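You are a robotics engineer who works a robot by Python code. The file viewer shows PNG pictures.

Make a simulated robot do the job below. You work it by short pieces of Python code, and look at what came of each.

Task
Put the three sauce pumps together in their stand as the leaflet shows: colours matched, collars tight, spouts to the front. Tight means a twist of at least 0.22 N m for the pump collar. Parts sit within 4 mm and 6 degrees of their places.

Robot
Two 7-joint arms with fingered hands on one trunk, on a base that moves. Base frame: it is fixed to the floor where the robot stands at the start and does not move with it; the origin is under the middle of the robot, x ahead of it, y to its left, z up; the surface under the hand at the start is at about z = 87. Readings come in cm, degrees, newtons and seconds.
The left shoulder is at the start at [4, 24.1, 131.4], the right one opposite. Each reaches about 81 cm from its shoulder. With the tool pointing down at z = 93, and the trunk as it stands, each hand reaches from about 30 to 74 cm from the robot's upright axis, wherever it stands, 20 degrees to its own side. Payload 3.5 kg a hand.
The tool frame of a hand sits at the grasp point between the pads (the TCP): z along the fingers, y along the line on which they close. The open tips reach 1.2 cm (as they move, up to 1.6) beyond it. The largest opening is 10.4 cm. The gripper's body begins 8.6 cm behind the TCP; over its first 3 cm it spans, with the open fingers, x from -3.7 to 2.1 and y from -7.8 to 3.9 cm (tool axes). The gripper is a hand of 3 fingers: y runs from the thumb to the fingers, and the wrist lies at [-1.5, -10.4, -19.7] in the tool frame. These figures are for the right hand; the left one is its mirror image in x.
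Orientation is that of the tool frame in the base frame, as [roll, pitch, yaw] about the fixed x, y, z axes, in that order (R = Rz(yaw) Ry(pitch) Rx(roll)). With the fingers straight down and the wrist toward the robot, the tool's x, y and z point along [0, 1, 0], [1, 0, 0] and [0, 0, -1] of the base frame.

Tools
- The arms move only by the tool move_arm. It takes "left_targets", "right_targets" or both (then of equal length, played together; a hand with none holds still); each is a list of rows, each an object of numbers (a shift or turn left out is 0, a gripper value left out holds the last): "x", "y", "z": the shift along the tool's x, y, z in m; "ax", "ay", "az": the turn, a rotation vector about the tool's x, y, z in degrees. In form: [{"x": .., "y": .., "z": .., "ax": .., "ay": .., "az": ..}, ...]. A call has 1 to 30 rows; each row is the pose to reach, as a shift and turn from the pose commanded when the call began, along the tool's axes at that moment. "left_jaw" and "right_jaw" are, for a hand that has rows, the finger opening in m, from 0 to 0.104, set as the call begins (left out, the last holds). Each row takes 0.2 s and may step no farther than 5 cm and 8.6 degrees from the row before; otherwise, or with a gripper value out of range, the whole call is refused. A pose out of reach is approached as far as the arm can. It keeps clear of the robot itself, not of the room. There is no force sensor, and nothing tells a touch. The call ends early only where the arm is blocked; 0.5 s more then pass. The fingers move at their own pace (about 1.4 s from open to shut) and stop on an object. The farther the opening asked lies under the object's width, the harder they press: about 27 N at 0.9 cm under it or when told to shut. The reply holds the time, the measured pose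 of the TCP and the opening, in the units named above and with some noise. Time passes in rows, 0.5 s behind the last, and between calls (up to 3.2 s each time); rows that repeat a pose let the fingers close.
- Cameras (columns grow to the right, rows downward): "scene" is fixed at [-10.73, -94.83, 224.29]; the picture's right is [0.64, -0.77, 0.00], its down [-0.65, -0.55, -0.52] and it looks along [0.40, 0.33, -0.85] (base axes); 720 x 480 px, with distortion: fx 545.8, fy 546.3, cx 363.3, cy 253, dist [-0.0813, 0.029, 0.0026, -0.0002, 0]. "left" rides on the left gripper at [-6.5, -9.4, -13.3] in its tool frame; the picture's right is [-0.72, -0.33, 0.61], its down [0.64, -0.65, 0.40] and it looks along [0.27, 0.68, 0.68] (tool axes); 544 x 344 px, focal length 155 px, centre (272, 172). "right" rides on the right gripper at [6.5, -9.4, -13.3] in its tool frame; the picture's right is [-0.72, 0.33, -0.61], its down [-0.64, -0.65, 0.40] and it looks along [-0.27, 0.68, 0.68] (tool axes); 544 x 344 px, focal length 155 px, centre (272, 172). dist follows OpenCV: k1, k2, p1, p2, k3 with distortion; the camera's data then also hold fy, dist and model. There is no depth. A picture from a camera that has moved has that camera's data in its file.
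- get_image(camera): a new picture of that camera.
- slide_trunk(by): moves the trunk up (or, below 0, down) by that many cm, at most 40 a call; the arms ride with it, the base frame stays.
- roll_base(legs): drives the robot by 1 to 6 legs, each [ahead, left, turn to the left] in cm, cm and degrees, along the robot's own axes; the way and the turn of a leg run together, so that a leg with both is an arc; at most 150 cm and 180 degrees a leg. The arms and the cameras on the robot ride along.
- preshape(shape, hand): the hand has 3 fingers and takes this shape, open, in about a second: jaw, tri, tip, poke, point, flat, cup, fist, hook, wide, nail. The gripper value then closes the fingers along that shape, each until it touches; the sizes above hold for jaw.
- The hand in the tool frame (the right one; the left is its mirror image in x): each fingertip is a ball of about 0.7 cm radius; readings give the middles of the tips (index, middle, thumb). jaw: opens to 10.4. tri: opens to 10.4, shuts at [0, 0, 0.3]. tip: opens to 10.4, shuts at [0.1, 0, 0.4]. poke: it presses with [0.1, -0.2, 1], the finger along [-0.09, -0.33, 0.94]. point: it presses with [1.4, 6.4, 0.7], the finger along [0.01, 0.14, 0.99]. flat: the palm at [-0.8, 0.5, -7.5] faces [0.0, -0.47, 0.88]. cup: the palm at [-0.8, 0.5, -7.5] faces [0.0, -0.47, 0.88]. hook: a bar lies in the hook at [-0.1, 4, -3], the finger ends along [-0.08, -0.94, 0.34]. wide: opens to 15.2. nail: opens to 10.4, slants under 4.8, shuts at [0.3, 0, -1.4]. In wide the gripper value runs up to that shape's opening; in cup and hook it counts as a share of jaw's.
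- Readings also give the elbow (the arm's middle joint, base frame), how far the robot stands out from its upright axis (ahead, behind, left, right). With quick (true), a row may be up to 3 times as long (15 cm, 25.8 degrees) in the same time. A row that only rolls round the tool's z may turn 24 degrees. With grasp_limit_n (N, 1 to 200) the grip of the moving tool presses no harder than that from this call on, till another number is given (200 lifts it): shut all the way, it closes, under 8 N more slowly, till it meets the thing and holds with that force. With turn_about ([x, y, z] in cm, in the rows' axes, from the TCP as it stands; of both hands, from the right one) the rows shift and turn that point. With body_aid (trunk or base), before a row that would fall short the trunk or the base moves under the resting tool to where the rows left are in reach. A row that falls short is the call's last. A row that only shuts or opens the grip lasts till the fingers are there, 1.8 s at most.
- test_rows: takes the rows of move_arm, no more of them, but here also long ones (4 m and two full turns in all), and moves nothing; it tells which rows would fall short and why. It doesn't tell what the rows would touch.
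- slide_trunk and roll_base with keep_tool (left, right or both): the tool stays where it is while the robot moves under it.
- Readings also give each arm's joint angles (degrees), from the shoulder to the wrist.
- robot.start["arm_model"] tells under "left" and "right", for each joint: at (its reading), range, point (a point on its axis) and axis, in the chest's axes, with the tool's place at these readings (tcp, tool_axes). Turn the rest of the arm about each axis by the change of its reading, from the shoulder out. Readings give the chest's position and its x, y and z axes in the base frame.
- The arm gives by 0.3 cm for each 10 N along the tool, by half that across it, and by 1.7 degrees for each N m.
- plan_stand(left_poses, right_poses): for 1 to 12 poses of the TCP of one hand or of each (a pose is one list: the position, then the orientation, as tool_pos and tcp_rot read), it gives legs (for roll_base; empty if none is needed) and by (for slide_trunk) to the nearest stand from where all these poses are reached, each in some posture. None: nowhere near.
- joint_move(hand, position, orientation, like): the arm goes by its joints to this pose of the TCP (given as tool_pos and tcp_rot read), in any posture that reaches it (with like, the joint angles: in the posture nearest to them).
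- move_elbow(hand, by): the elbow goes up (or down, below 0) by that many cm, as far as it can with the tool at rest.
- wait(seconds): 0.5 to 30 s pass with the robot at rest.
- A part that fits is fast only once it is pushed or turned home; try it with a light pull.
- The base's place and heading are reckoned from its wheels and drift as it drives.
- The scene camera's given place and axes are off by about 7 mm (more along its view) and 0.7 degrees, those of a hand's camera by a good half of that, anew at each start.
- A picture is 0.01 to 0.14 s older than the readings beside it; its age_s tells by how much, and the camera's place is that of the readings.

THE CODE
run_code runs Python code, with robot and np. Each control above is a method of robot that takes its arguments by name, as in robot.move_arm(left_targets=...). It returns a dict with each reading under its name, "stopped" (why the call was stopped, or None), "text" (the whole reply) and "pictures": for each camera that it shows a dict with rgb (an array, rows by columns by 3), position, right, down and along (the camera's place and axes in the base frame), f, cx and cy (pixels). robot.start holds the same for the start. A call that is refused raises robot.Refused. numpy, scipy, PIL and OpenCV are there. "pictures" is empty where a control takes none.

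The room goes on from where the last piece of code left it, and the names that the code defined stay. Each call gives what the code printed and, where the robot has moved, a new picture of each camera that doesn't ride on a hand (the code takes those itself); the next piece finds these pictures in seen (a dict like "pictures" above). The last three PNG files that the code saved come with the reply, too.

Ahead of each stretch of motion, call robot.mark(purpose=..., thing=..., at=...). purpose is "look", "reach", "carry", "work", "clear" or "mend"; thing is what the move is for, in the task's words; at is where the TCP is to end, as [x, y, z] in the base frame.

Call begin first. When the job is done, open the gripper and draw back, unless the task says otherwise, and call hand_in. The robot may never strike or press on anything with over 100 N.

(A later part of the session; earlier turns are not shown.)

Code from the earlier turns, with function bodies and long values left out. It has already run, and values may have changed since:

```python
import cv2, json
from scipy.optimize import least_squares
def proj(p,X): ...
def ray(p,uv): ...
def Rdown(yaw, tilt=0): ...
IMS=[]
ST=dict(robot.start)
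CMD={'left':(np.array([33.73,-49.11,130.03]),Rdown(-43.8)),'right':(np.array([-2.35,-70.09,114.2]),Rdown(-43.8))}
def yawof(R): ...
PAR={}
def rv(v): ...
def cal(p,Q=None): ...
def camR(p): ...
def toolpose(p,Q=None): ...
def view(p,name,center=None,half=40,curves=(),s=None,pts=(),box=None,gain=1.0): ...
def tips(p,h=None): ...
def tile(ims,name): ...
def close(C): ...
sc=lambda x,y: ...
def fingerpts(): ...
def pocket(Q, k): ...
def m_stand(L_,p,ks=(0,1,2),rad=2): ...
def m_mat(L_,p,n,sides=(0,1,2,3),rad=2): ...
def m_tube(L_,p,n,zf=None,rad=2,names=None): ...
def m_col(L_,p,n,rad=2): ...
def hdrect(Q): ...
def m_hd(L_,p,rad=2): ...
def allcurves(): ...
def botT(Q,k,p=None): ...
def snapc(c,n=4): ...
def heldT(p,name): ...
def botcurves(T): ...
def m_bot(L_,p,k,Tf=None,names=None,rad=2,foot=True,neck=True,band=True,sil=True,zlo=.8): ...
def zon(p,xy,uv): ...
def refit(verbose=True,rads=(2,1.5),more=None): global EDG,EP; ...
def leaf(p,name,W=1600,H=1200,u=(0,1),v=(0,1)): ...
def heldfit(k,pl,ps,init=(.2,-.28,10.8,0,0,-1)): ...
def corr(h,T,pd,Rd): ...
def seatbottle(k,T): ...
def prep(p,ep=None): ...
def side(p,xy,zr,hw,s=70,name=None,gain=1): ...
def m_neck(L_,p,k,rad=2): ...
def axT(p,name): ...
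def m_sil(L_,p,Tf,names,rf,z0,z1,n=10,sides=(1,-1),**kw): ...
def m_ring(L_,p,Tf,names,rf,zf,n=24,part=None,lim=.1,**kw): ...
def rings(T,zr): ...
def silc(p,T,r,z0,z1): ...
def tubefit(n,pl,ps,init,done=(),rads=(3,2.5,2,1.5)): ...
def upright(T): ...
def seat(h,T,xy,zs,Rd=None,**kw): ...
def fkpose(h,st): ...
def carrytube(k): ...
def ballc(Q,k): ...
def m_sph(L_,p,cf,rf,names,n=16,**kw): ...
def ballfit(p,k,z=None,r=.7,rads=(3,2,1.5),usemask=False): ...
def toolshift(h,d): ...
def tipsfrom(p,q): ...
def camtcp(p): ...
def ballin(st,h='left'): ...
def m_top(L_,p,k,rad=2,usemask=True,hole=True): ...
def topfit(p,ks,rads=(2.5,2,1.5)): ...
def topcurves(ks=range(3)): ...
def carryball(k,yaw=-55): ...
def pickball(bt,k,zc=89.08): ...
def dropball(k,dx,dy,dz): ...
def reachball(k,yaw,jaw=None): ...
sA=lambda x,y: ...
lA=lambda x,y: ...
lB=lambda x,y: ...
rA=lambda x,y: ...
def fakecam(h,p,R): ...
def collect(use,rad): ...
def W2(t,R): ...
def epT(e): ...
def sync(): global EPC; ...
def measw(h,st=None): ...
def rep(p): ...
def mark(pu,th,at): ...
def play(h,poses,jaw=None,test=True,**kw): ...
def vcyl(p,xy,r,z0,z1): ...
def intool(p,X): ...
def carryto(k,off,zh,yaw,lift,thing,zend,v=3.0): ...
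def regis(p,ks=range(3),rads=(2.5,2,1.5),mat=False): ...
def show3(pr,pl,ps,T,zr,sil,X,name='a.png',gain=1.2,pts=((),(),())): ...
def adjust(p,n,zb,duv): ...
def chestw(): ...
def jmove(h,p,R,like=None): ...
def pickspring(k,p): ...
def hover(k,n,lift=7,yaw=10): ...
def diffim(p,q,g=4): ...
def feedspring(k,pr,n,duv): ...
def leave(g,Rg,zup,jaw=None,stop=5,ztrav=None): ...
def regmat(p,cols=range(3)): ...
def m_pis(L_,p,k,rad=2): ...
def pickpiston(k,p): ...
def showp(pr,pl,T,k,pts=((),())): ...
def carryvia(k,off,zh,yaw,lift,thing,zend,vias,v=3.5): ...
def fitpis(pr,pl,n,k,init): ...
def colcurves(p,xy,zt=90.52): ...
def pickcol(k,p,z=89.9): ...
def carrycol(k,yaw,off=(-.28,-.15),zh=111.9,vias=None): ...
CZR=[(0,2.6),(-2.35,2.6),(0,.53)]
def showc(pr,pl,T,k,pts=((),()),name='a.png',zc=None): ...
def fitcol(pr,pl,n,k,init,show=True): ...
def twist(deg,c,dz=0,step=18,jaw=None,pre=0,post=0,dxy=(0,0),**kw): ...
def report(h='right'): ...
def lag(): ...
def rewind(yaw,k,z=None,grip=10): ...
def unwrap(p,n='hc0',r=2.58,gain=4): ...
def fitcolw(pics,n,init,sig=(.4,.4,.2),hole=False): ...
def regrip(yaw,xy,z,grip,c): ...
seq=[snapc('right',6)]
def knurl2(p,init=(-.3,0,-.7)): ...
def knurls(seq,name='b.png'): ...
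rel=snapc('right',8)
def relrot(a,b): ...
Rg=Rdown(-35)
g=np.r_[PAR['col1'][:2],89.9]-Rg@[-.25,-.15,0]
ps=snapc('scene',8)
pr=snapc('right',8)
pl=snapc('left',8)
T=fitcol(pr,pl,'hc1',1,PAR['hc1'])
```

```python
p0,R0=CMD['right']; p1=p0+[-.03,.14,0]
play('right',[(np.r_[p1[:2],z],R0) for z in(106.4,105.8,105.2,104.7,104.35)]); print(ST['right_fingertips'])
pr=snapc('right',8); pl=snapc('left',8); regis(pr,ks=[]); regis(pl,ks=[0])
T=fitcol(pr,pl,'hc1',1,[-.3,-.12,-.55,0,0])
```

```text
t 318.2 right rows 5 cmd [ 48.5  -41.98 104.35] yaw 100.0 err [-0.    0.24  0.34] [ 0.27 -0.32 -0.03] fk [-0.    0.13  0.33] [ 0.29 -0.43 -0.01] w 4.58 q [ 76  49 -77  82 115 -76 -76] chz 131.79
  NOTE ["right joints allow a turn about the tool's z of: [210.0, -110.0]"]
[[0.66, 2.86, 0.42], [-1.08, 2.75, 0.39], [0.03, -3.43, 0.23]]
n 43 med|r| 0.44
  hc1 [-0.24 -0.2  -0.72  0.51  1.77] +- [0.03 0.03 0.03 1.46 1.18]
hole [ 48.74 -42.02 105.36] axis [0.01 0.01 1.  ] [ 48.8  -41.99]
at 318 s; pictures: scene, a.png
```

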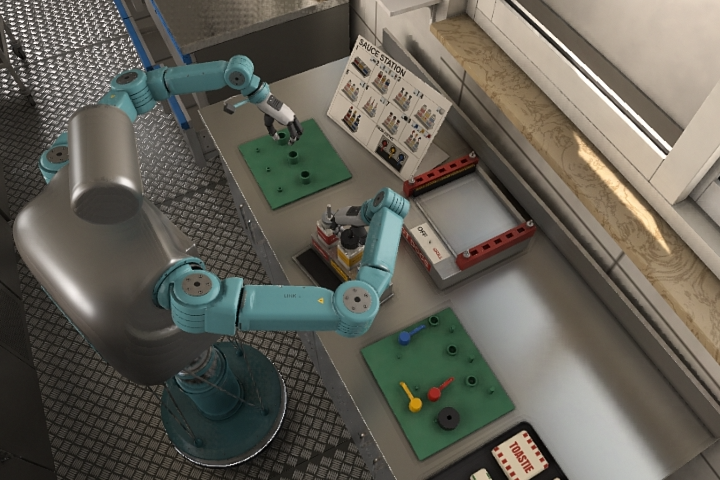

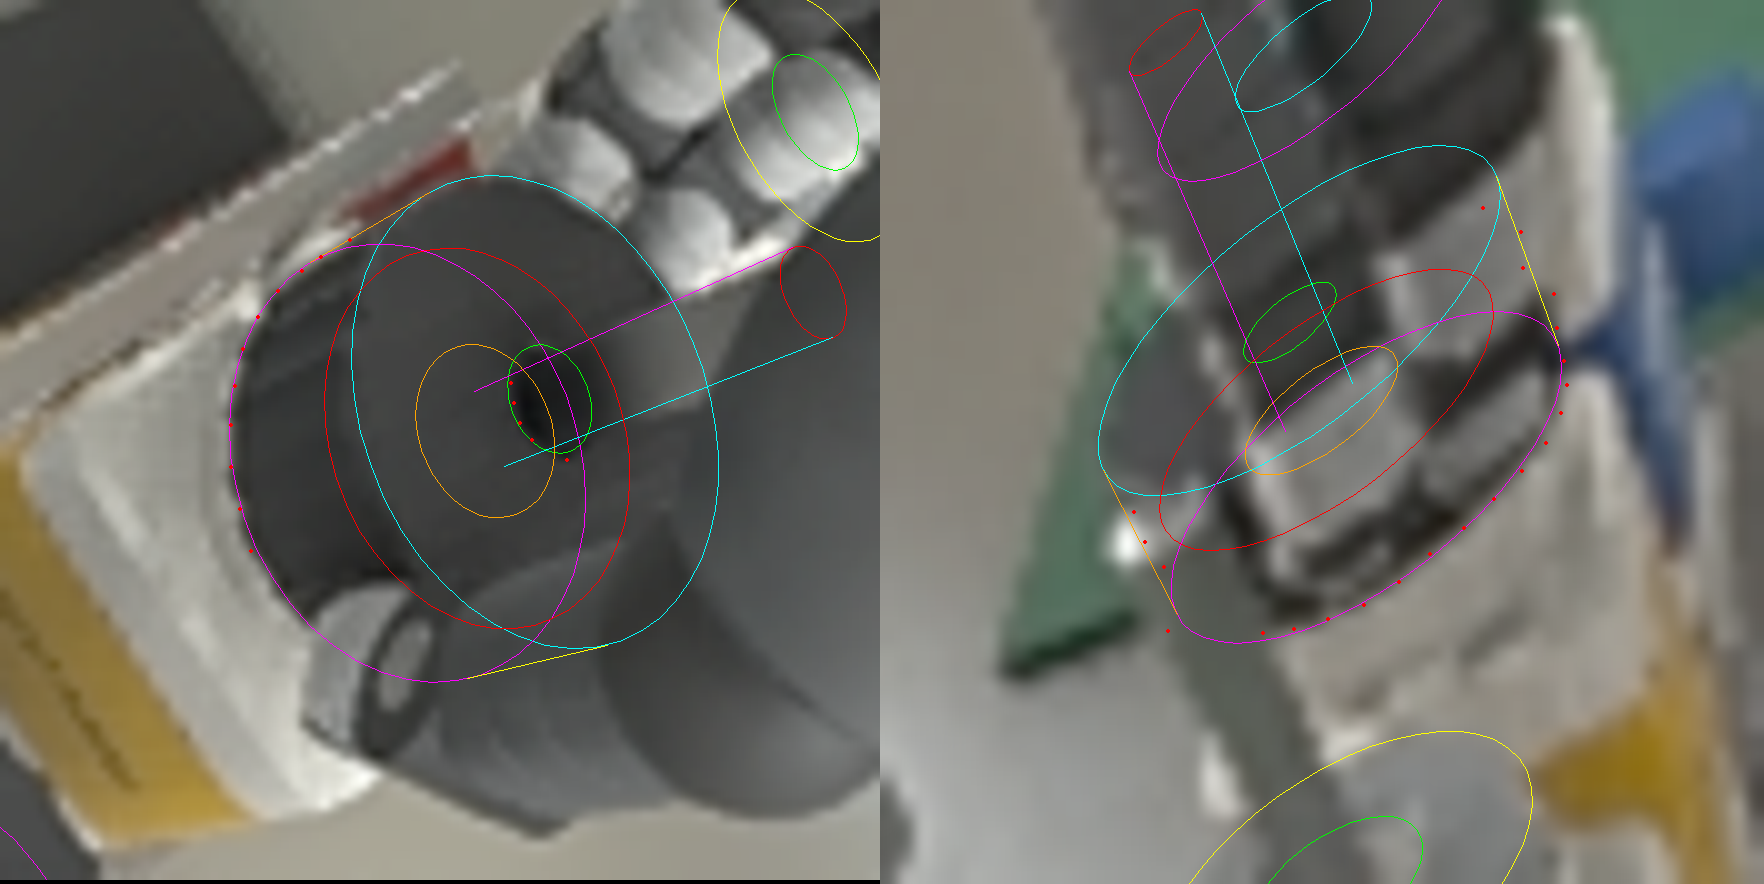

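```python
mark('work','pump collar',[49.1,-41.8,104.3])
twist(180,(-.27,-.12),dz=.04,dxy=(0,.05),step=20); tot=180
pr=snapc('right',8); pl=snapc('left',8); regis(pr,ks=[]); regis(pl,ks=[0])
T=fitcol(pr,pl,'hc1',1,[-.3,-.12,-.65,0,0])
# finger outline: side view from an earlier picture with the hand open
q=[p for p in (IMS if isinstance(IMS,list) else IMS.values()) if p['cam']=='left' and abs(p['st']['right_grip_width']-6.86)<.1][-1]
tr=q['st']['right_tool_pos'] if 'right_tool_pos' in q['st'] else None; print(tr)
side(q,(38.05,-75.11),(90,106),9,s=50,name='b.png',gain=1.3)
```

```text
t 320.7 cmd [ 49.07 -42.07 104.32] yaw -80.0 err [-0.09 -0.03  0.27] [-0.19  0.    0.07] fk [-0.04 -0.02  0.32] [-0.06 -0.1   0.08] w 4.58 q [  84   33  -91  101   58 -116  142] [[0.61, 2.84, 0.3], [-1.12, 2.74, 0.28], [-0.01, -3.43, 0.2]]
n 40 med|r| 0.28
  hc1 [-0.21 -0.06 -0.39 -0.97 -1.84] +- [0.04 0.08 0.08 1.74 1.35]
hole [ 48.75 -42.12 104.88] axis [0.02 0.02 1.  ] [ 48.8  -41.99]
[37.74, -75.3, 93.9]
at 321 s; pictures: scene, a.png, b.png
```

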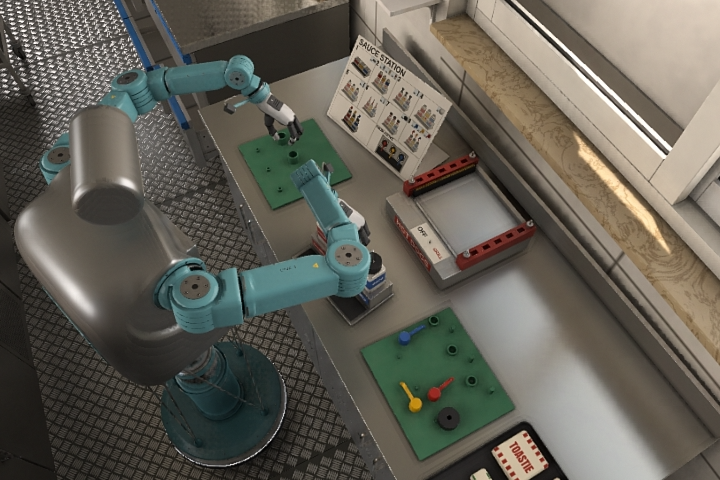

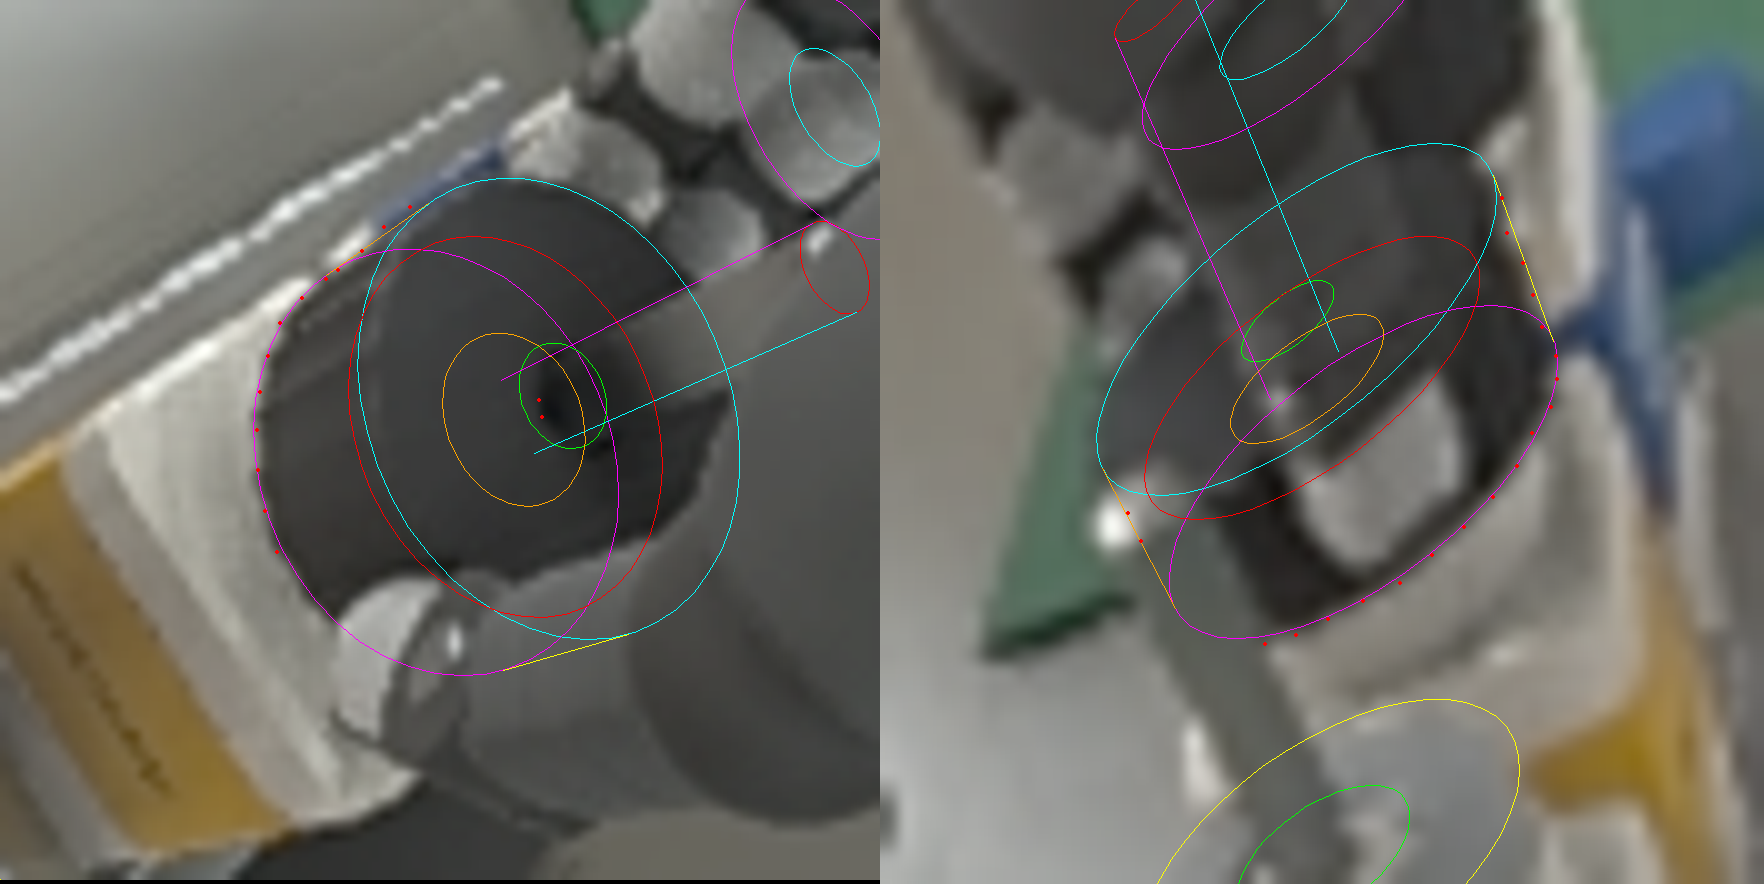

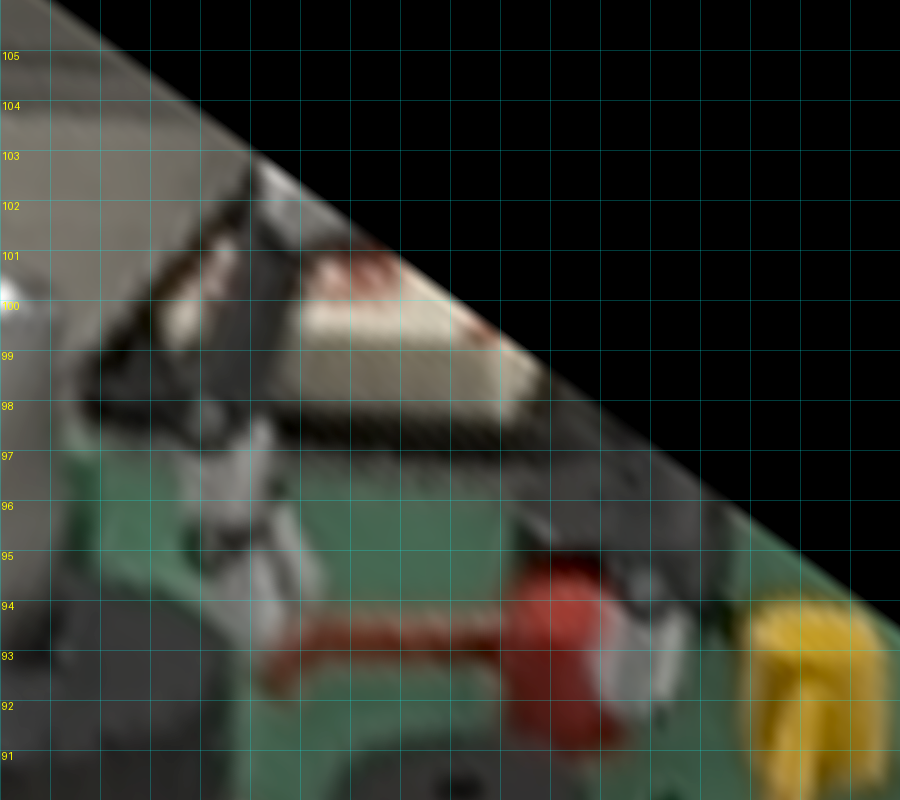

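```python
C=(-.3,-.08)
def stroke(k,y0,y1,z,grip=10,xy=None):
    xy=PAR['top%d'%k] if xy is None else xy
    p0,R0=CMD['right']; cw=p0+R0@np.r_[C,0]; ya=yawof(R0)
    twist(-(y0-ya),C,step=23,jaw=6.2,pre=1,dxy=np.array(xy)-cw[:2],dz=p0[2]-z)
    play('right',[CMD['right']]*2,jaw=0,grasp_limit_n=grip); f0=ST['right_fingertips']; print(f0,'lag0 %.2f'%lag())
    twist(y0-y1,C,dz=(y0-y1)/360*.3,step=22); print('lag %.2f'%lag()); return y0-y1,f0
HL=[pl]
for z in (104.35,104.15,103.95):
    d,f0=stroke(1,155,-80,z); tot+=d
    pl=snapc('left',6); regis(pl,ks=[0]); HL.append(pl)
    if abs(ST['right_fingertips'][2][0]-f0[2][0])>.25 or lag()>.4: print('stop'); break
pr=snapc('right',8); regis(pr,ks=[]); print(tot)
T=fitcol(pr,pl,'hc1',1,[-.3,-.08,-.6,0,0])
tile([side(p,PAR['top1'],(99.5,107),3.6,s=60,gain=1.5) for p in HL],'b.png')
```

```text
t 324.8 cmd [ 48.6  -42.23 104.35] yaw 155.0 err [0.05 0.12 0.01] [0.16 0.15 0.17] fk [0.09 0.1  0.16] [ 0.19  0.07 -0.  ] w 5.99 q [  90   30  -98   58  121 -102 -128] [[0.68, 3.79, 0.38], [-1.2, 3.75, 0.38], [-0.04, -3.91, 0.36]]
t 326.1 right rows 2 cmd [ 48.6  -42.23 104.35] yaw 155.0 err [ 0.09  0.07 -0.01] [-0.1   0.05 -0.03] fk [0.09 0.07 0.1 ] [-0.12  0.06  0.06] w 4.81 q [  90   29  -99   58  121 -102 -128] chz 131.6
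  NOTE ["right joints allow a turn about the tool's z of: [110.0, -60.0]"]
[[0.58, 3.09, 0.39], [-1.06, 3.16, 0.32], [0.0, -3.1, 0.28]] lag0 0.02
t 329.2 cmd [ 49.11 -42.02 104.15] yaw -80.0 err [-0.05  0.17  0.07] [ 0.24 -0.12  0.27] fk [0.08 0.03 0.06] [ 0.16 -0.03  0.26] w 4.56 q [  94   31 -106  100   67 -106  147] [[0.53, 3.03, 0.35], [-1.04, 3.01, 0.38], [-0.11, -3.2, 0.25]]
lag 0.26
t 333.4 cmd [ 48.6  -42.23 104.15] yaw 155.0 err [ 0.08  0.07 -0.01] [ 0.12  0.06 -0.03] fk [0.1  0.03 0.01] [ 0.08  0.1  -0.07] w 6.16 q [  90   29 -101   58  122 -101 -129] [[0.67, 3.77, 0.33], [-1.14, 3.77, 0.37], [0.01, -3.99, 0.38]]
t 334.8 right rows 2 cmd [ 48.6  -42.23 104.15] yaw 155.0 err [ 0.08  0.04 -0.04] [-0.1   0.05 -0.03] fk [ 0.12 -0.02  0.03] [-0.19  0.08 -0.1 ] w 4.65 q [  90   29 -101   58  122 -101 -129] chz 131.78
  NOTE ["right joints allow a turn about the tool's z of: [110.0, -60.0]"]
[[0.63, 3.0, 0.43], [-1.06, 3.0, 0.46], [-0.02, -3.21, 0.31]] lag0 -0.07
t 337.9 cmd [ 49.11 -42.02 103.95] yaw -80.0 err [ 0.06 -0.01  0.06] [ 0.06 -0.26  0.17] fk [0.09 0.09 0.11] [ 0.03 -0.27  0.15] w 4.49 q [  93   31 -105  100   66 -106  147] [[0.56, 2.88, 0.41], [-1.06, 3.0, 0.46], [-0.02, -3.21, 0.31]]
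lag 0.16
t 342.2 cmd [ 48.6  -42.23 103.95] yaw 155.0 err [0.02 0.05 0.04] [ 0.03  0.1  -0.03] fk [0.04 0.05 0.03] [0.05 0.04 0.01] w 6.25 q [  90   29 -100   58  122 -102 -129] [[0.62, 3.8, 0.38], [-1.12, 3.78, 0.39], [0.02, -4.01, 0.26]]
t 343.6 right rows 2 cmd [ 48.6  -42.23 103.95] yaw 155.0 err [0.02 0.05 0.  ] [ 0.03  0.1  -0.03] fk [ 0.03  0.   -0.01] [-0.09  0.12 -0.06] w 4.53 q [  90   29 -100   58  122 -102 -129] chz 131.57
  NOTE ["right joints allow a turn about the tool's z of: [110.0, -60.0]"]
[[0.56, 2.89, 0.46], [-1.14, 2.96, 0.4], [-0.09, -3.19, 0.37]] lag0 -0.05
t 346.8 cmd [ 49.11 -42.02 103.75] yaw -80.0 err [-0.04 -0.08  0.09] [ 0.04 -0.16 -0.23] fk [ 0.02 -0.05  0.1 ] [ 0.07 -0.18 -0.15] w 4.46 q [  92   31 -104  100   66 -107  147] [[0.69, 2.82, 0.33], [-1.08, 2.87, 0.34], [-0.08, -3.2, 0.34]]
lag -0.19
885
n 37 med|r| 0.31
  hc1 [-0.41 -0.   -0.62 -1.74 -1.35] +- [0.04 0.09 0.08 1.85 1.39]
hole [ 48.69 -42.14 104.38] axis [0.01 0.03 1.  ] [ 48.8  -41.99]
at 347 s; pictures: scene, a.png, b.png
```

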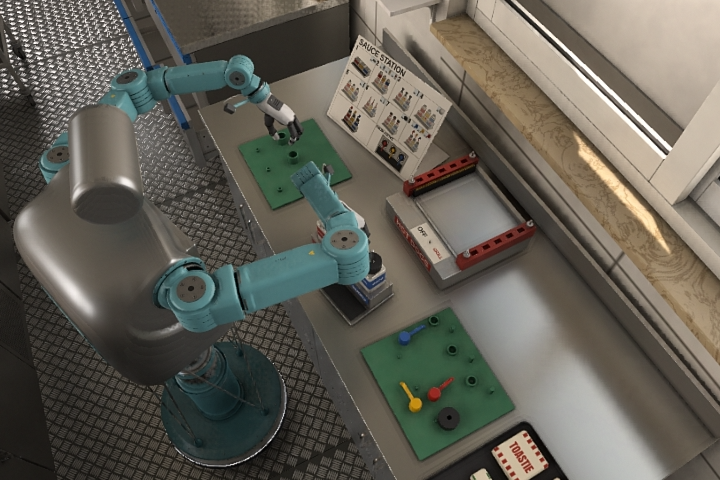

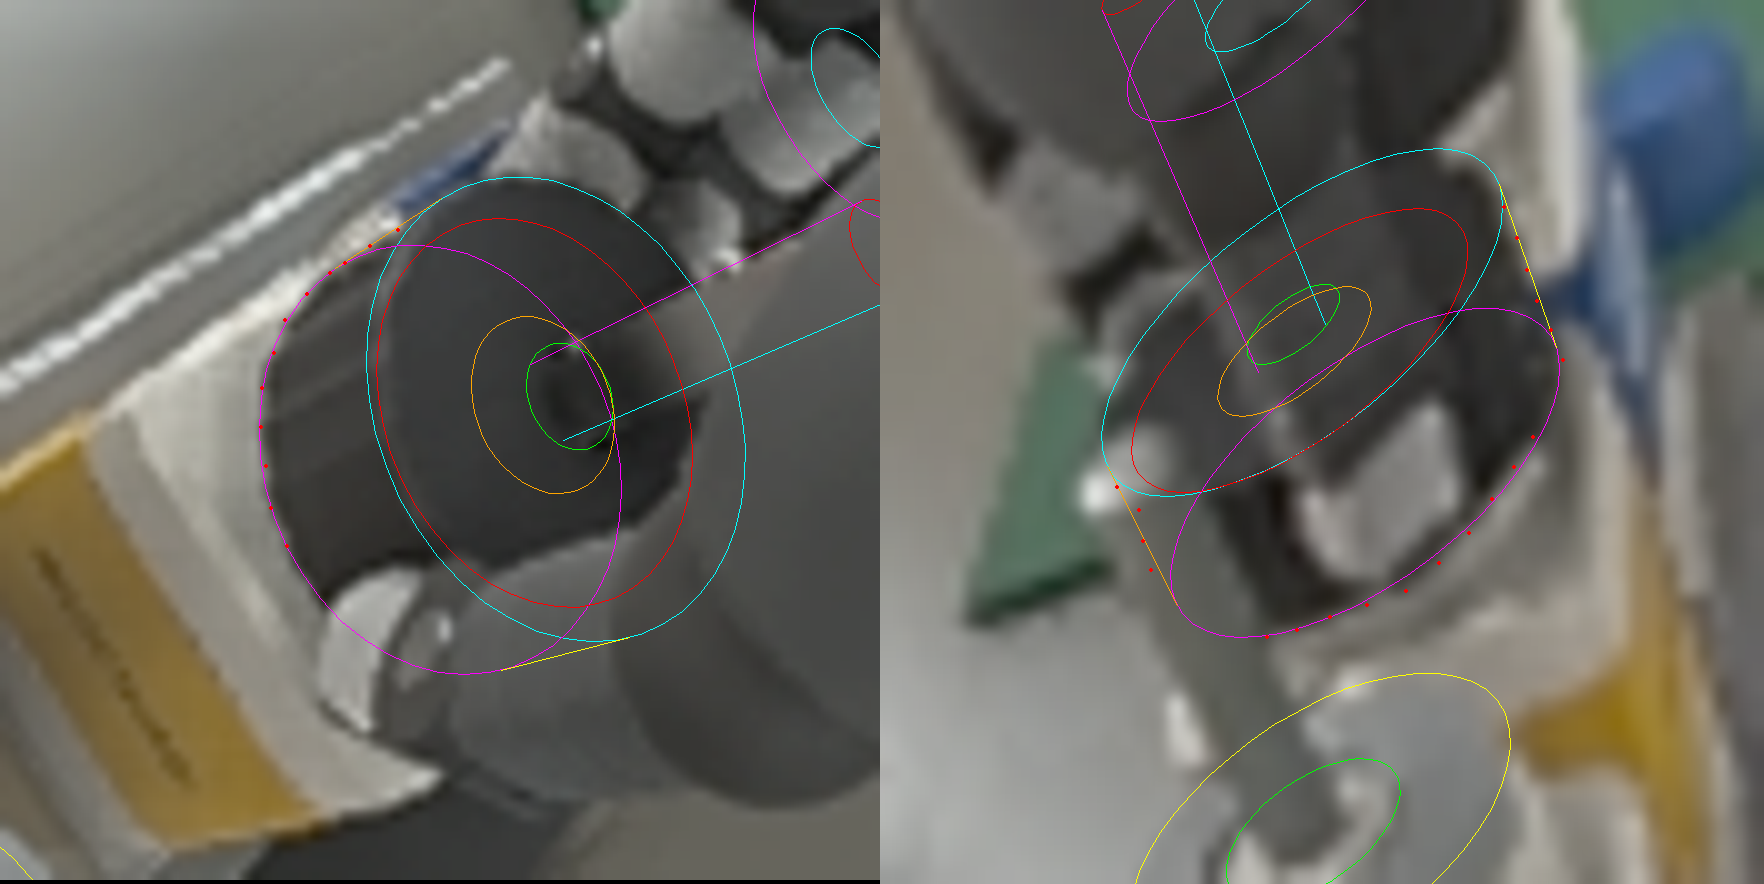

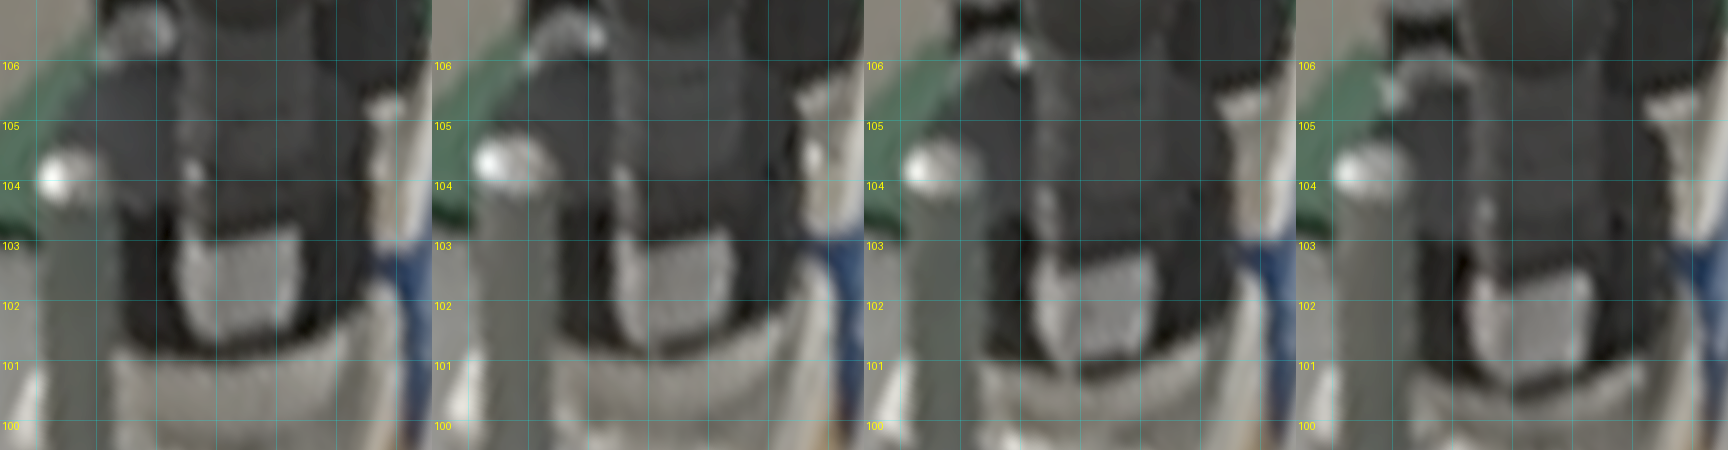

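```python
def tighten(tot,ymin=-88):
    global seq
    th0=ST['right_fingertips'][2][0]; seq=[]; step=10; first=True
    while yawof(CMD['right'][1])-step>=ymin:
        twist(step,C,step=12,**(dict(grasp_limit_n=25,jaw=0) if first else {})); first=False; tot+=step
        L=lag(); dth=ST['right_fingertips'][2][0]-th0; print(tot,'lag %.2f thumb %.2f'%(L,dth))
        if L>.62: break
        if dth<-.2 or L>.35: step=3 if L>.45 else 5
    return tot
d,f0=stroke(1,155,-15,103.75); tot+=d
assert abs(ST['right_fingertips'][2][0]-f0[2][0])<.25
tot=tighten(tot); ld=snapc('right',8); pl=snapc('left',8); regis(pl,ks=[0]); regis(ld,ks=[])
T=fitcol(ld,pl,'hc1',1,[-.4,-.08,-.6,0,0])
```

```text
t 351.0 cmd [ 48.6  -42.23 103.75] yaw 155.0 err [-0.03  0.26 -0.02] [0.38 0.38 0.07] fk [-0.04 -0.02  0.14] [0.51 0.31 0.1 ] w 6.19 q [  90   29 -102   57  124 -101 -130] [[0.58, 3.84, 0.42], [-1.13, 3.89, 0.41], [-0.05, -3.89, 0.35]]
t 352.3 right rows 2 cmd [ 48.6  -42.23 103.75] yaw 155.0 err [ 0.02  0.23 -0.04] [-0.01  0.01  0.07] fk [-0.01 -0.03  0.1 ] [ 0.06 -0.02  0.21] w 4.63 q [  90   29 -102   58  123 -100 -130] chz 131.88
  NOTE ["right joints allow a turn about the tool's z of: [100.0, -60.0]"]
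[[0.65, 3.0, 0.4], [-1.08, 3.12, 0.34], [0.0, -3.11, 0.26]] lag0 0.14
t 354.9 cmd [ 48.96 -41.72 103.61] yaw -15.0 err [-0.08 -0.03 -0.01] [ 0.06 -0.08 -0.13] fk [-0.02 -0.02  0.1 ] [ 0.09 -0.09 -0.19] w 4.44 q [  90   52 -104  121   42  -75   92] [[0.61, 2.9, 0.39], [-1.15, 2.95, 0.42], [0.02, -3.25, 0.29]]
lag -0.16
t 355.8 cmd [ 49.   -41.75 103.61] yaw -25.0 err [-0.07 -0.05 -0.04] [0.12 0.28 0.07] fk [-0.02 -0.02  0.08] [0.12 0.27 0.11] w 4.15 q [  89   49 -102  120   43  -83  101] [[0.62, 2.81, 0.38], [-1.12, 2.88, 0.43], [0.0, -3.1, 0.24]]
1065 lag 0.09 thumb -0.02
t 356.6 cmd [ 49.04 -41.79 103.61] yaw -35.0 err [-0.1   0.08  0.04] [ 0.31  0.1  -0.03] fk [-0.03 -0.04  0.07] [ 0.28  0.05 -0.03] w 4.07 q [  88   46 -100  118   44  -90  109] [[0.62, 2.81, 0.38], [-1.12, 2.88, 0.43], [0.0, -3.1, 0.24]]
1075 lag -0.03 thumb -0.02
t 357.3 cmd [ 49.07 -41.84 103.61] yaw -45.0 err [ 0.04 -0.02  0.03] [0.3  0.13 0.17] fk [-0.06  0.09  0.1 ] [0.4  0.17 0.13] w 4.07 q [  88   42 -100  115   48  -96  118] [[0.62, 2.81, 0.38], [-1.12, 2.88, 0.43], [0.0, -3.1, 0.24]]
1085 lag 0.15 thumb -0.02
t 358.0 cmd [ 49.1  -41.89 103.61] yaw -55.0 err [-0.01  0.05  0.09] [0.28 0.   0.37] fk [0.01 0.13 0.14] [ 0.27 -0.02  0.39] w 4.04 q [  87   39  -98  111   50 -102  125] [[0.62, 2.81, 0.38], [-1.06, 2.98, 0.36], [0.0, -3.1, 0.24]]
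1095 lag 0.38 thumb -0.02
t 358.7 cmd [ 49.1  -41.91 103.61] yaw -60.0 err [-0.    0.07  0.07] [ 0.06 -0.12  0.37] fk [0.07 0.16 0.15] [-0.01 -0.22  0.36] w 4.04 q [  86   38  -97  109   52 -105  128] [[0.62, 2.81, 0.38], [-1.06, 2.98, 0.36], [-0.12, -3.15, 0.36]]
1100 lag 0.36 thumb -0.14
t 359.5 cmd [ 49.11 -41.94 103.61] yaw -65.0 err [ 0.13 -0.04  0.06] [0.05 0.01 0.37] fk [0.03 0.14 0.1 ] [0.19 0.11 0.37] w 4.0 q [  87   36  -98  107   54 -106  132] [[0.62, 2.81, 0.38], [-1.06, 2.98, 0.36], [-0.12, -3.15, 0.36]]
1105 lag 0.37 thumb -0.14
t 360.2 cmd [ 49.11 -41.96 103.61] yaw -70.0 err [ 0.09 -0.01  0.04] [0.16 0.17 0.47] fk [ 0.04  0.16 -0.02] [0.12 0.09 0.49] w 4.05 q [  89   34 -100  105   59 -106  138] [[0.62, 2.81, 0.38], [-0.99, 3.0, 0.44], [-0.12, -3.15, 0.36]]
1110 lag 0.48 thumb -0.14
t 361.0 cmd [ 49.11 -41.98 103.61] yaw -73.0 err [0.1  0.   0.03] [0.17 0.07 0.57] fk [0.11 0.1  0.04] [0.21 0.07 0.6 ] w 4.02 q [  91   33 -103  103   61 -105  141] [[0.71, 2.83, 0.42], [-0.99, 3.0, 0.44], [-0.12, -3.15, 0.36]]
1113 lag 0.58 thumb -0.14
t 361.8 cmd [ 49.11 -42.   103.61] yaw -76.0 err [ 0.09 -0.    0.03] [-0.13 -0.11  0.57] fk [0.09 0.05 0.04] [-0.13 -0.1   0.49] w 4.02 q [  90   32 -103  102   62 -107  143] [[0.71, 2.83, 0.42], [-0.99, 3.0, 0.44], [-0.12, -3.15, 0.36]]
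1116 lag 0.53 thumb -0.14
t 362.5 cmd [ 49.11 -42.01 103.61] yaw -79.0 err [ 0.01  0.18 -0.15] [ 0.06 -0.16  0.87] fk [0.03 0.08 0.04] [ 0.04 -0.08  0.82] w 3.95 q [  92   32 -104  100   65 -106  145] [[0.58, 2.81, 0.47], [-0.99, 3.0, 0.44], [-0.12, -3.15, 0.36]]
1119 lag 0.84 thumb -0.14
n 37 med|r| 0.40
  hc1 [-0.43 -0.03 -0.78 -0.34 -1.35] +- [0.04 0.08 0.09 1.82 1.31]
hole [ 48.73 -41.99 104.3 ] axis [0.01 0.01 1.  ] [ 48.8  -41.99]
at 363 s; pictures: scene, a.png
```

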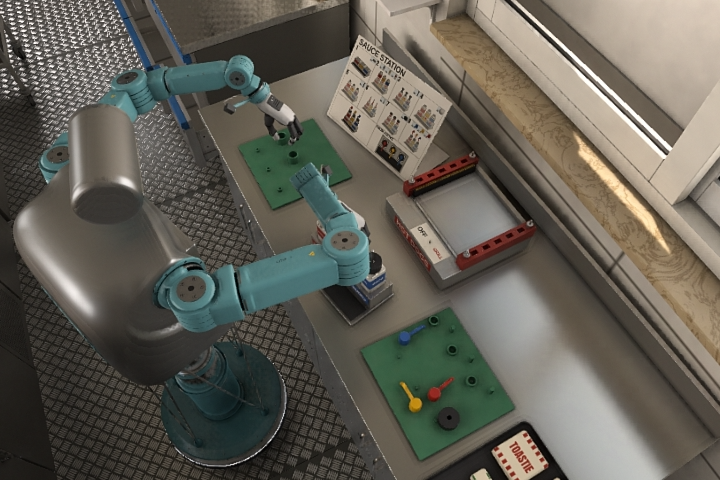

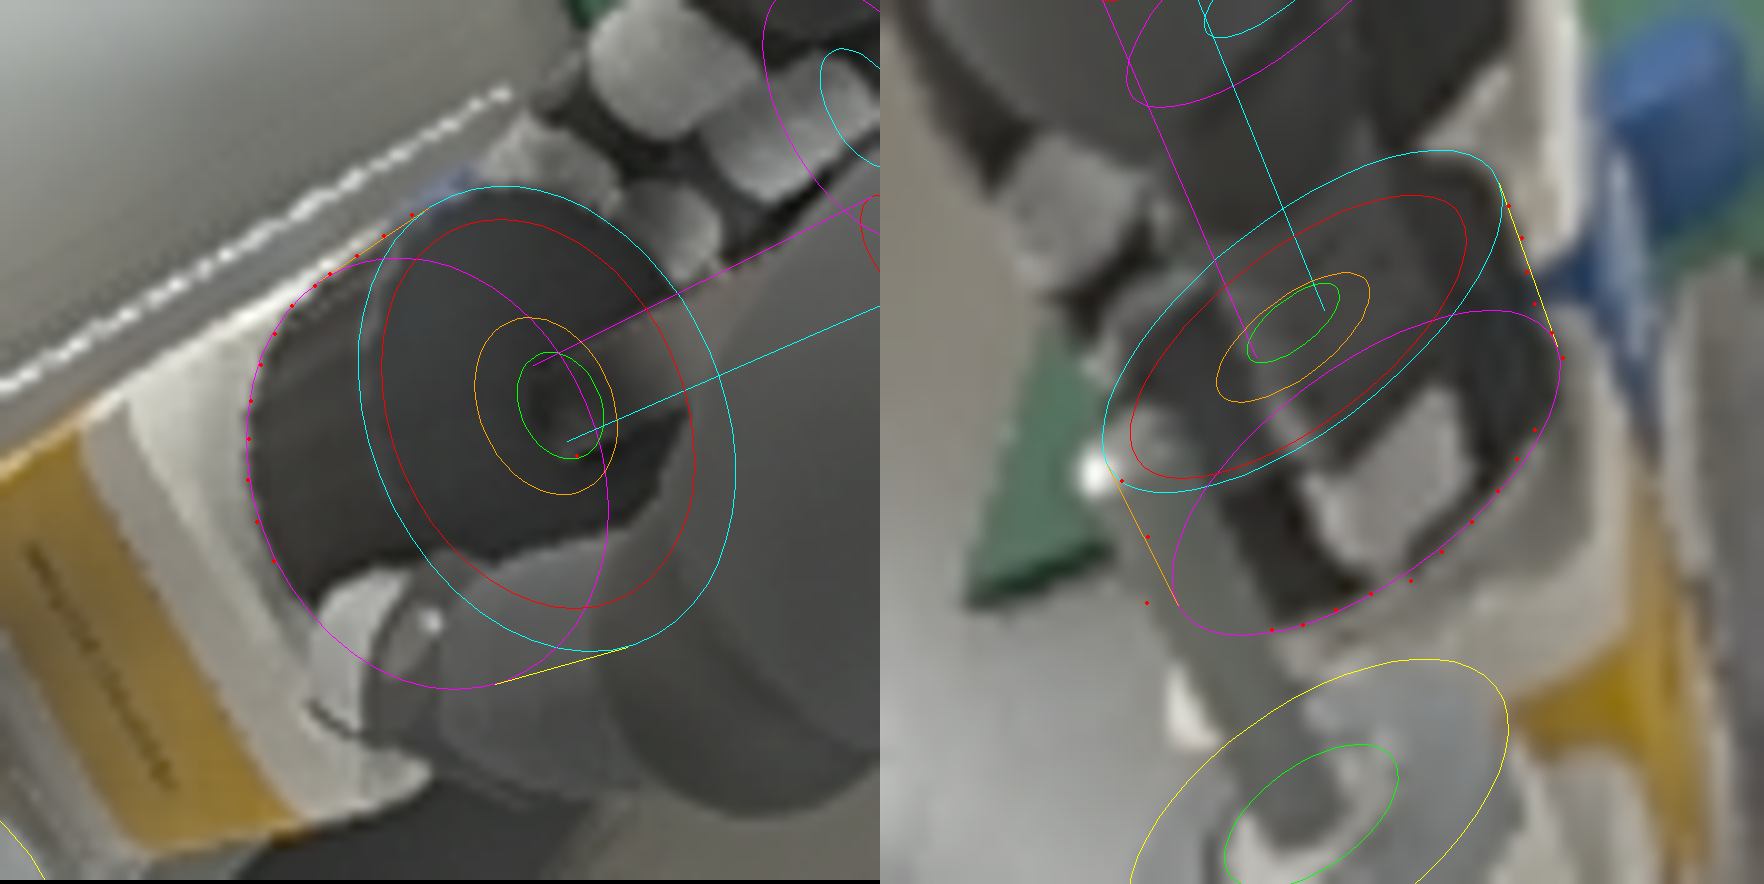

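```python
mark('clear','pump collar',CMD['right'][0]+[0,0,9])
play('right',[CMD['right']],jaw=6.3); print('lag after release %.2f'%lag()); rel=snapc('right',8); sb=relrot(ld,rel); print(sb,'Nm',-sb[0][5]/1.7)
assert -sb[0][5]>.5
Rg=Rdown(-72); g=np.r_[PAR['col2'][:2],89.9]-Rg@[-.25,-.15,0]
mark('reach','pump collar',g)
leave(g,Rg,111.8,stop=4.0,jaw=6.7)
pr=snapc('right',8); pl=snapc('left',8); regis(pl,ks=[0]); regmat(pr,cols=[2])
print(intool(pr,np.r_[PAR['col2'][:2],90.5]))
tile([view(pr,None,center=np.r_[PAR['col2'][:2],91],half=60,s=7,gain=1.5,curves=colcurves(pr,PAR['col2'][:2])+tips(pr)),side(pl,PAR['top1'],(100,111),4,s=76,gain=1.4)],'a.png')
```

```text
t 363.7 right rows 1 cmd [ 49.11 -42.01 103.61] yaw -79.0 err [ 0.03 -0.07  0.05] [ 0.05 -0.16 -0.03] fk [0.06 0.07 0.09] [-0.02 -0.12  0.01] w 6.45 q [  92   31 -104  100   65 -106  146] chz 131.88
  NOTE ["right joints allow a turn about the tool's z of: [40.0, -110.0]"]
lag after release -0.01
(array([ 0.16, -0.1 ,  0.13, -0.28,  0.46, -0.96]), 247) Nm 0.5643899641404787
t 367.7 right rows 18 cmd [ 32.02 -88.95  93.9 ] yaw -72.0 err [-0.18  0.12  0.06] [-0.03 -0.22 -0.03] fk [-0.13 -0.07  0.05] [-0.07 -0.22 -0.02] w 6.7 q [  98   92 -131   83   47  -44   92] chz 131.69
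  NOTE ["right joints allow a turn about the tool's z of: [80.0, -30.0]"]
[ 0.11 -0.06  0.02 -0.04  0.    0.08]
[-0.21 -0.14  3.39]
at 368 s; pictures: scene, a.png
```

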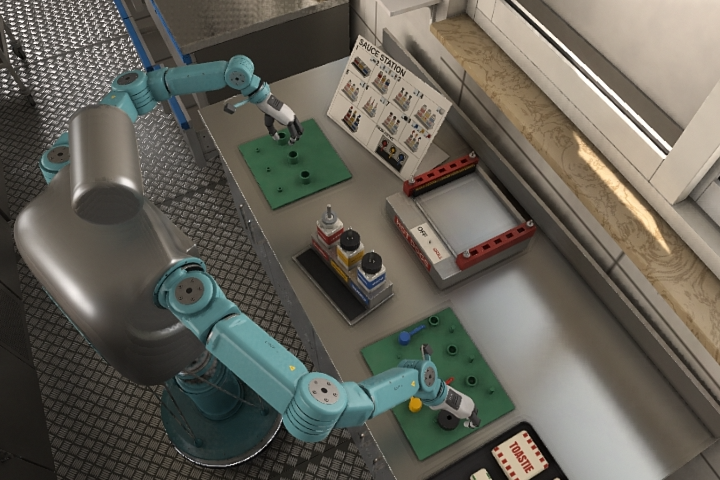

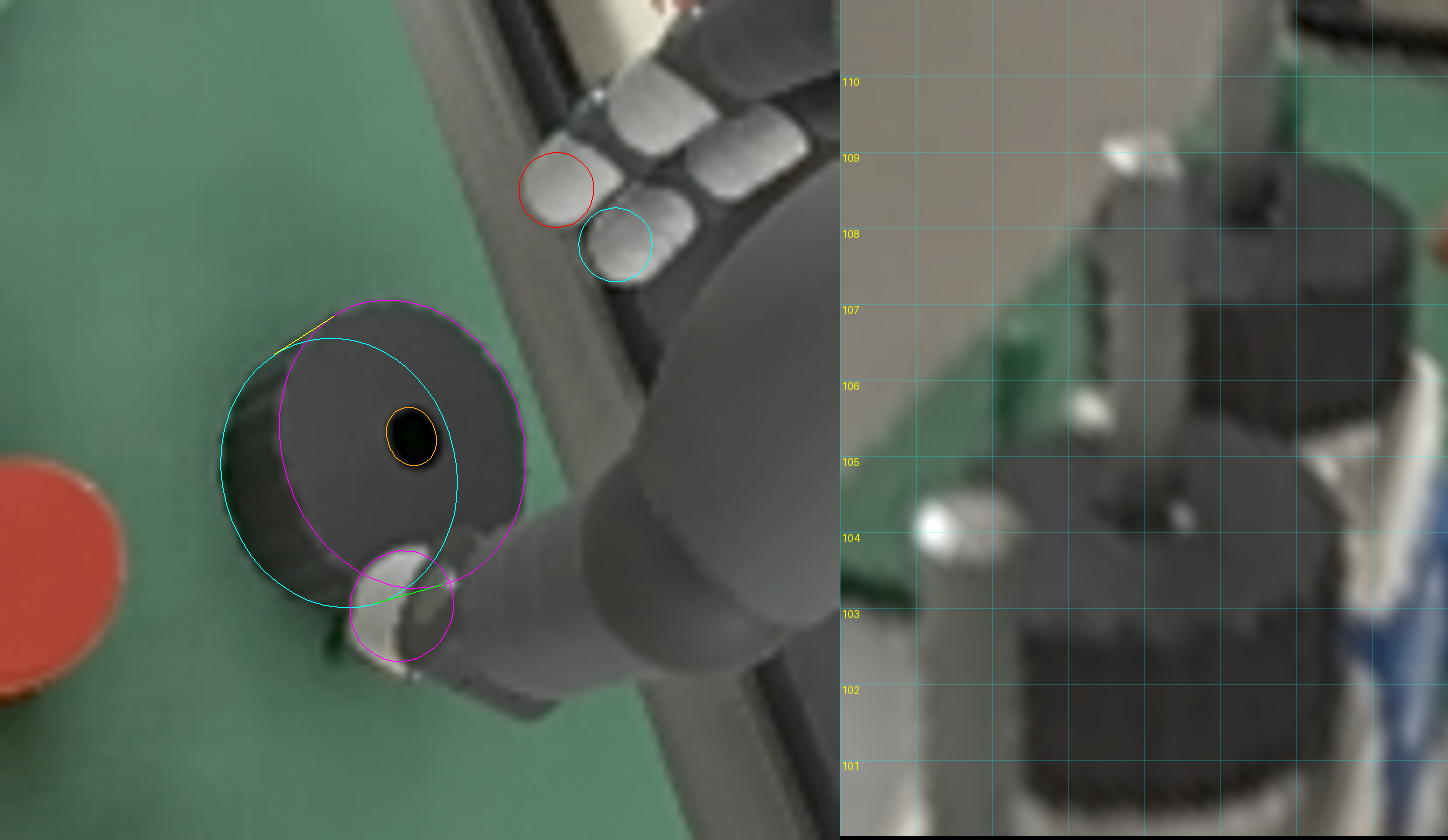

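```python
ra,rb=pickcol(2,pr)
assert 4.2<ST['right_grip_width']<5.3
pr,pl=carrycol(0,98,off=(-.3,-.12),zh=111.7)
regis(pr,ks=[0]); regis(pl,ks=[0]); print(PAR['im%d'%pr['id']],PAR['im%d'%pl['id']])
T=fitcol(pr,pl,'hc2',0,[-.3,-.1,-.6,0,0])
ps=snapc('scene',8); view(ps,'b.png',center=T[0],half=22,s=18,curves=rings(T,CZR)+topcurves(),gain=1.5)
```

```text
t 368.6 right rows 2 cmd [ 32.03 -88.95  89.9 ] yaw -72.0 err [-0.08  0.13  0.04] [-0.1  -0.35 -0.03] fk [-0.06 -0.07  0.03] [-0.01 -0.34 -0.02] w 6.7 q [  91   85 -136   77   45  -36  103] chz 131.69
  NOTE ["right joints allow a turn about the tool's z of: [70.0, -30.0]"]
t 370.1 right rows 2 cmd [ 32.03 -88.95  89.9 ] yaw -72.0 err [-0.01  0.02  0.  ] [-0.   -0.32 -0.03] fk [ 0.01 -0.05  0.03] [-0.03 -0.32 -0.05] w 4.55 q [  91   85 -136   77   45  -36  103] chz 131.69
  NOTE ["right joints allow a turn about the tool's z of: [70.0, -30.0]"]
[[0.62, 2.94, 0.35], [-1.01, 2.87, 0.44], [0.0, -3.35, 0.33]] (array([-0.06, -0.17]), np.float64(3.1823923976945254))
t 375.8 right rows 26 cmd [ 50.1  -32.81 111.7 ] yaw 98.0 err [-0.09  0.03  0.04] [ 0.32 -0.16 -0.23] fk [-0.03  0.05  0.  ] [ 0.38 -0.12 -0.28] w 4.38 q [ 91  39 -88  83 121 -71 -62] chz 131.97
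  NOTE ["right joints allow a turn about the tool's z of: [230.0, -110.0]"]
[[0.57, 2.78, 0.37], [-1.03, 2.83, 0.44], [0.0, -3.35, 0.33]] (array([-0.32, -0.23]), np.float64(3.138552152600606))
[-0.02  0.15  0.11  0.11 -0.01 -0.01] [ 0.04  0.07 -0.11  0.12 -0.06  0.05]
n 47 med|r| 0.35
  hc2 [-0.45 -0.06 -0.47  1.83  2.08] +- [0.02 0.02 0.02 1.33 0.83]
hole [ 50.57 -32.7  112.26] axis [0.03 0.03 1.  ] [ 50.42 -32.89]
b.png box (305, 175, 349, 219) s 18
at 376 s; pictures: scene, a.png, b.png
```

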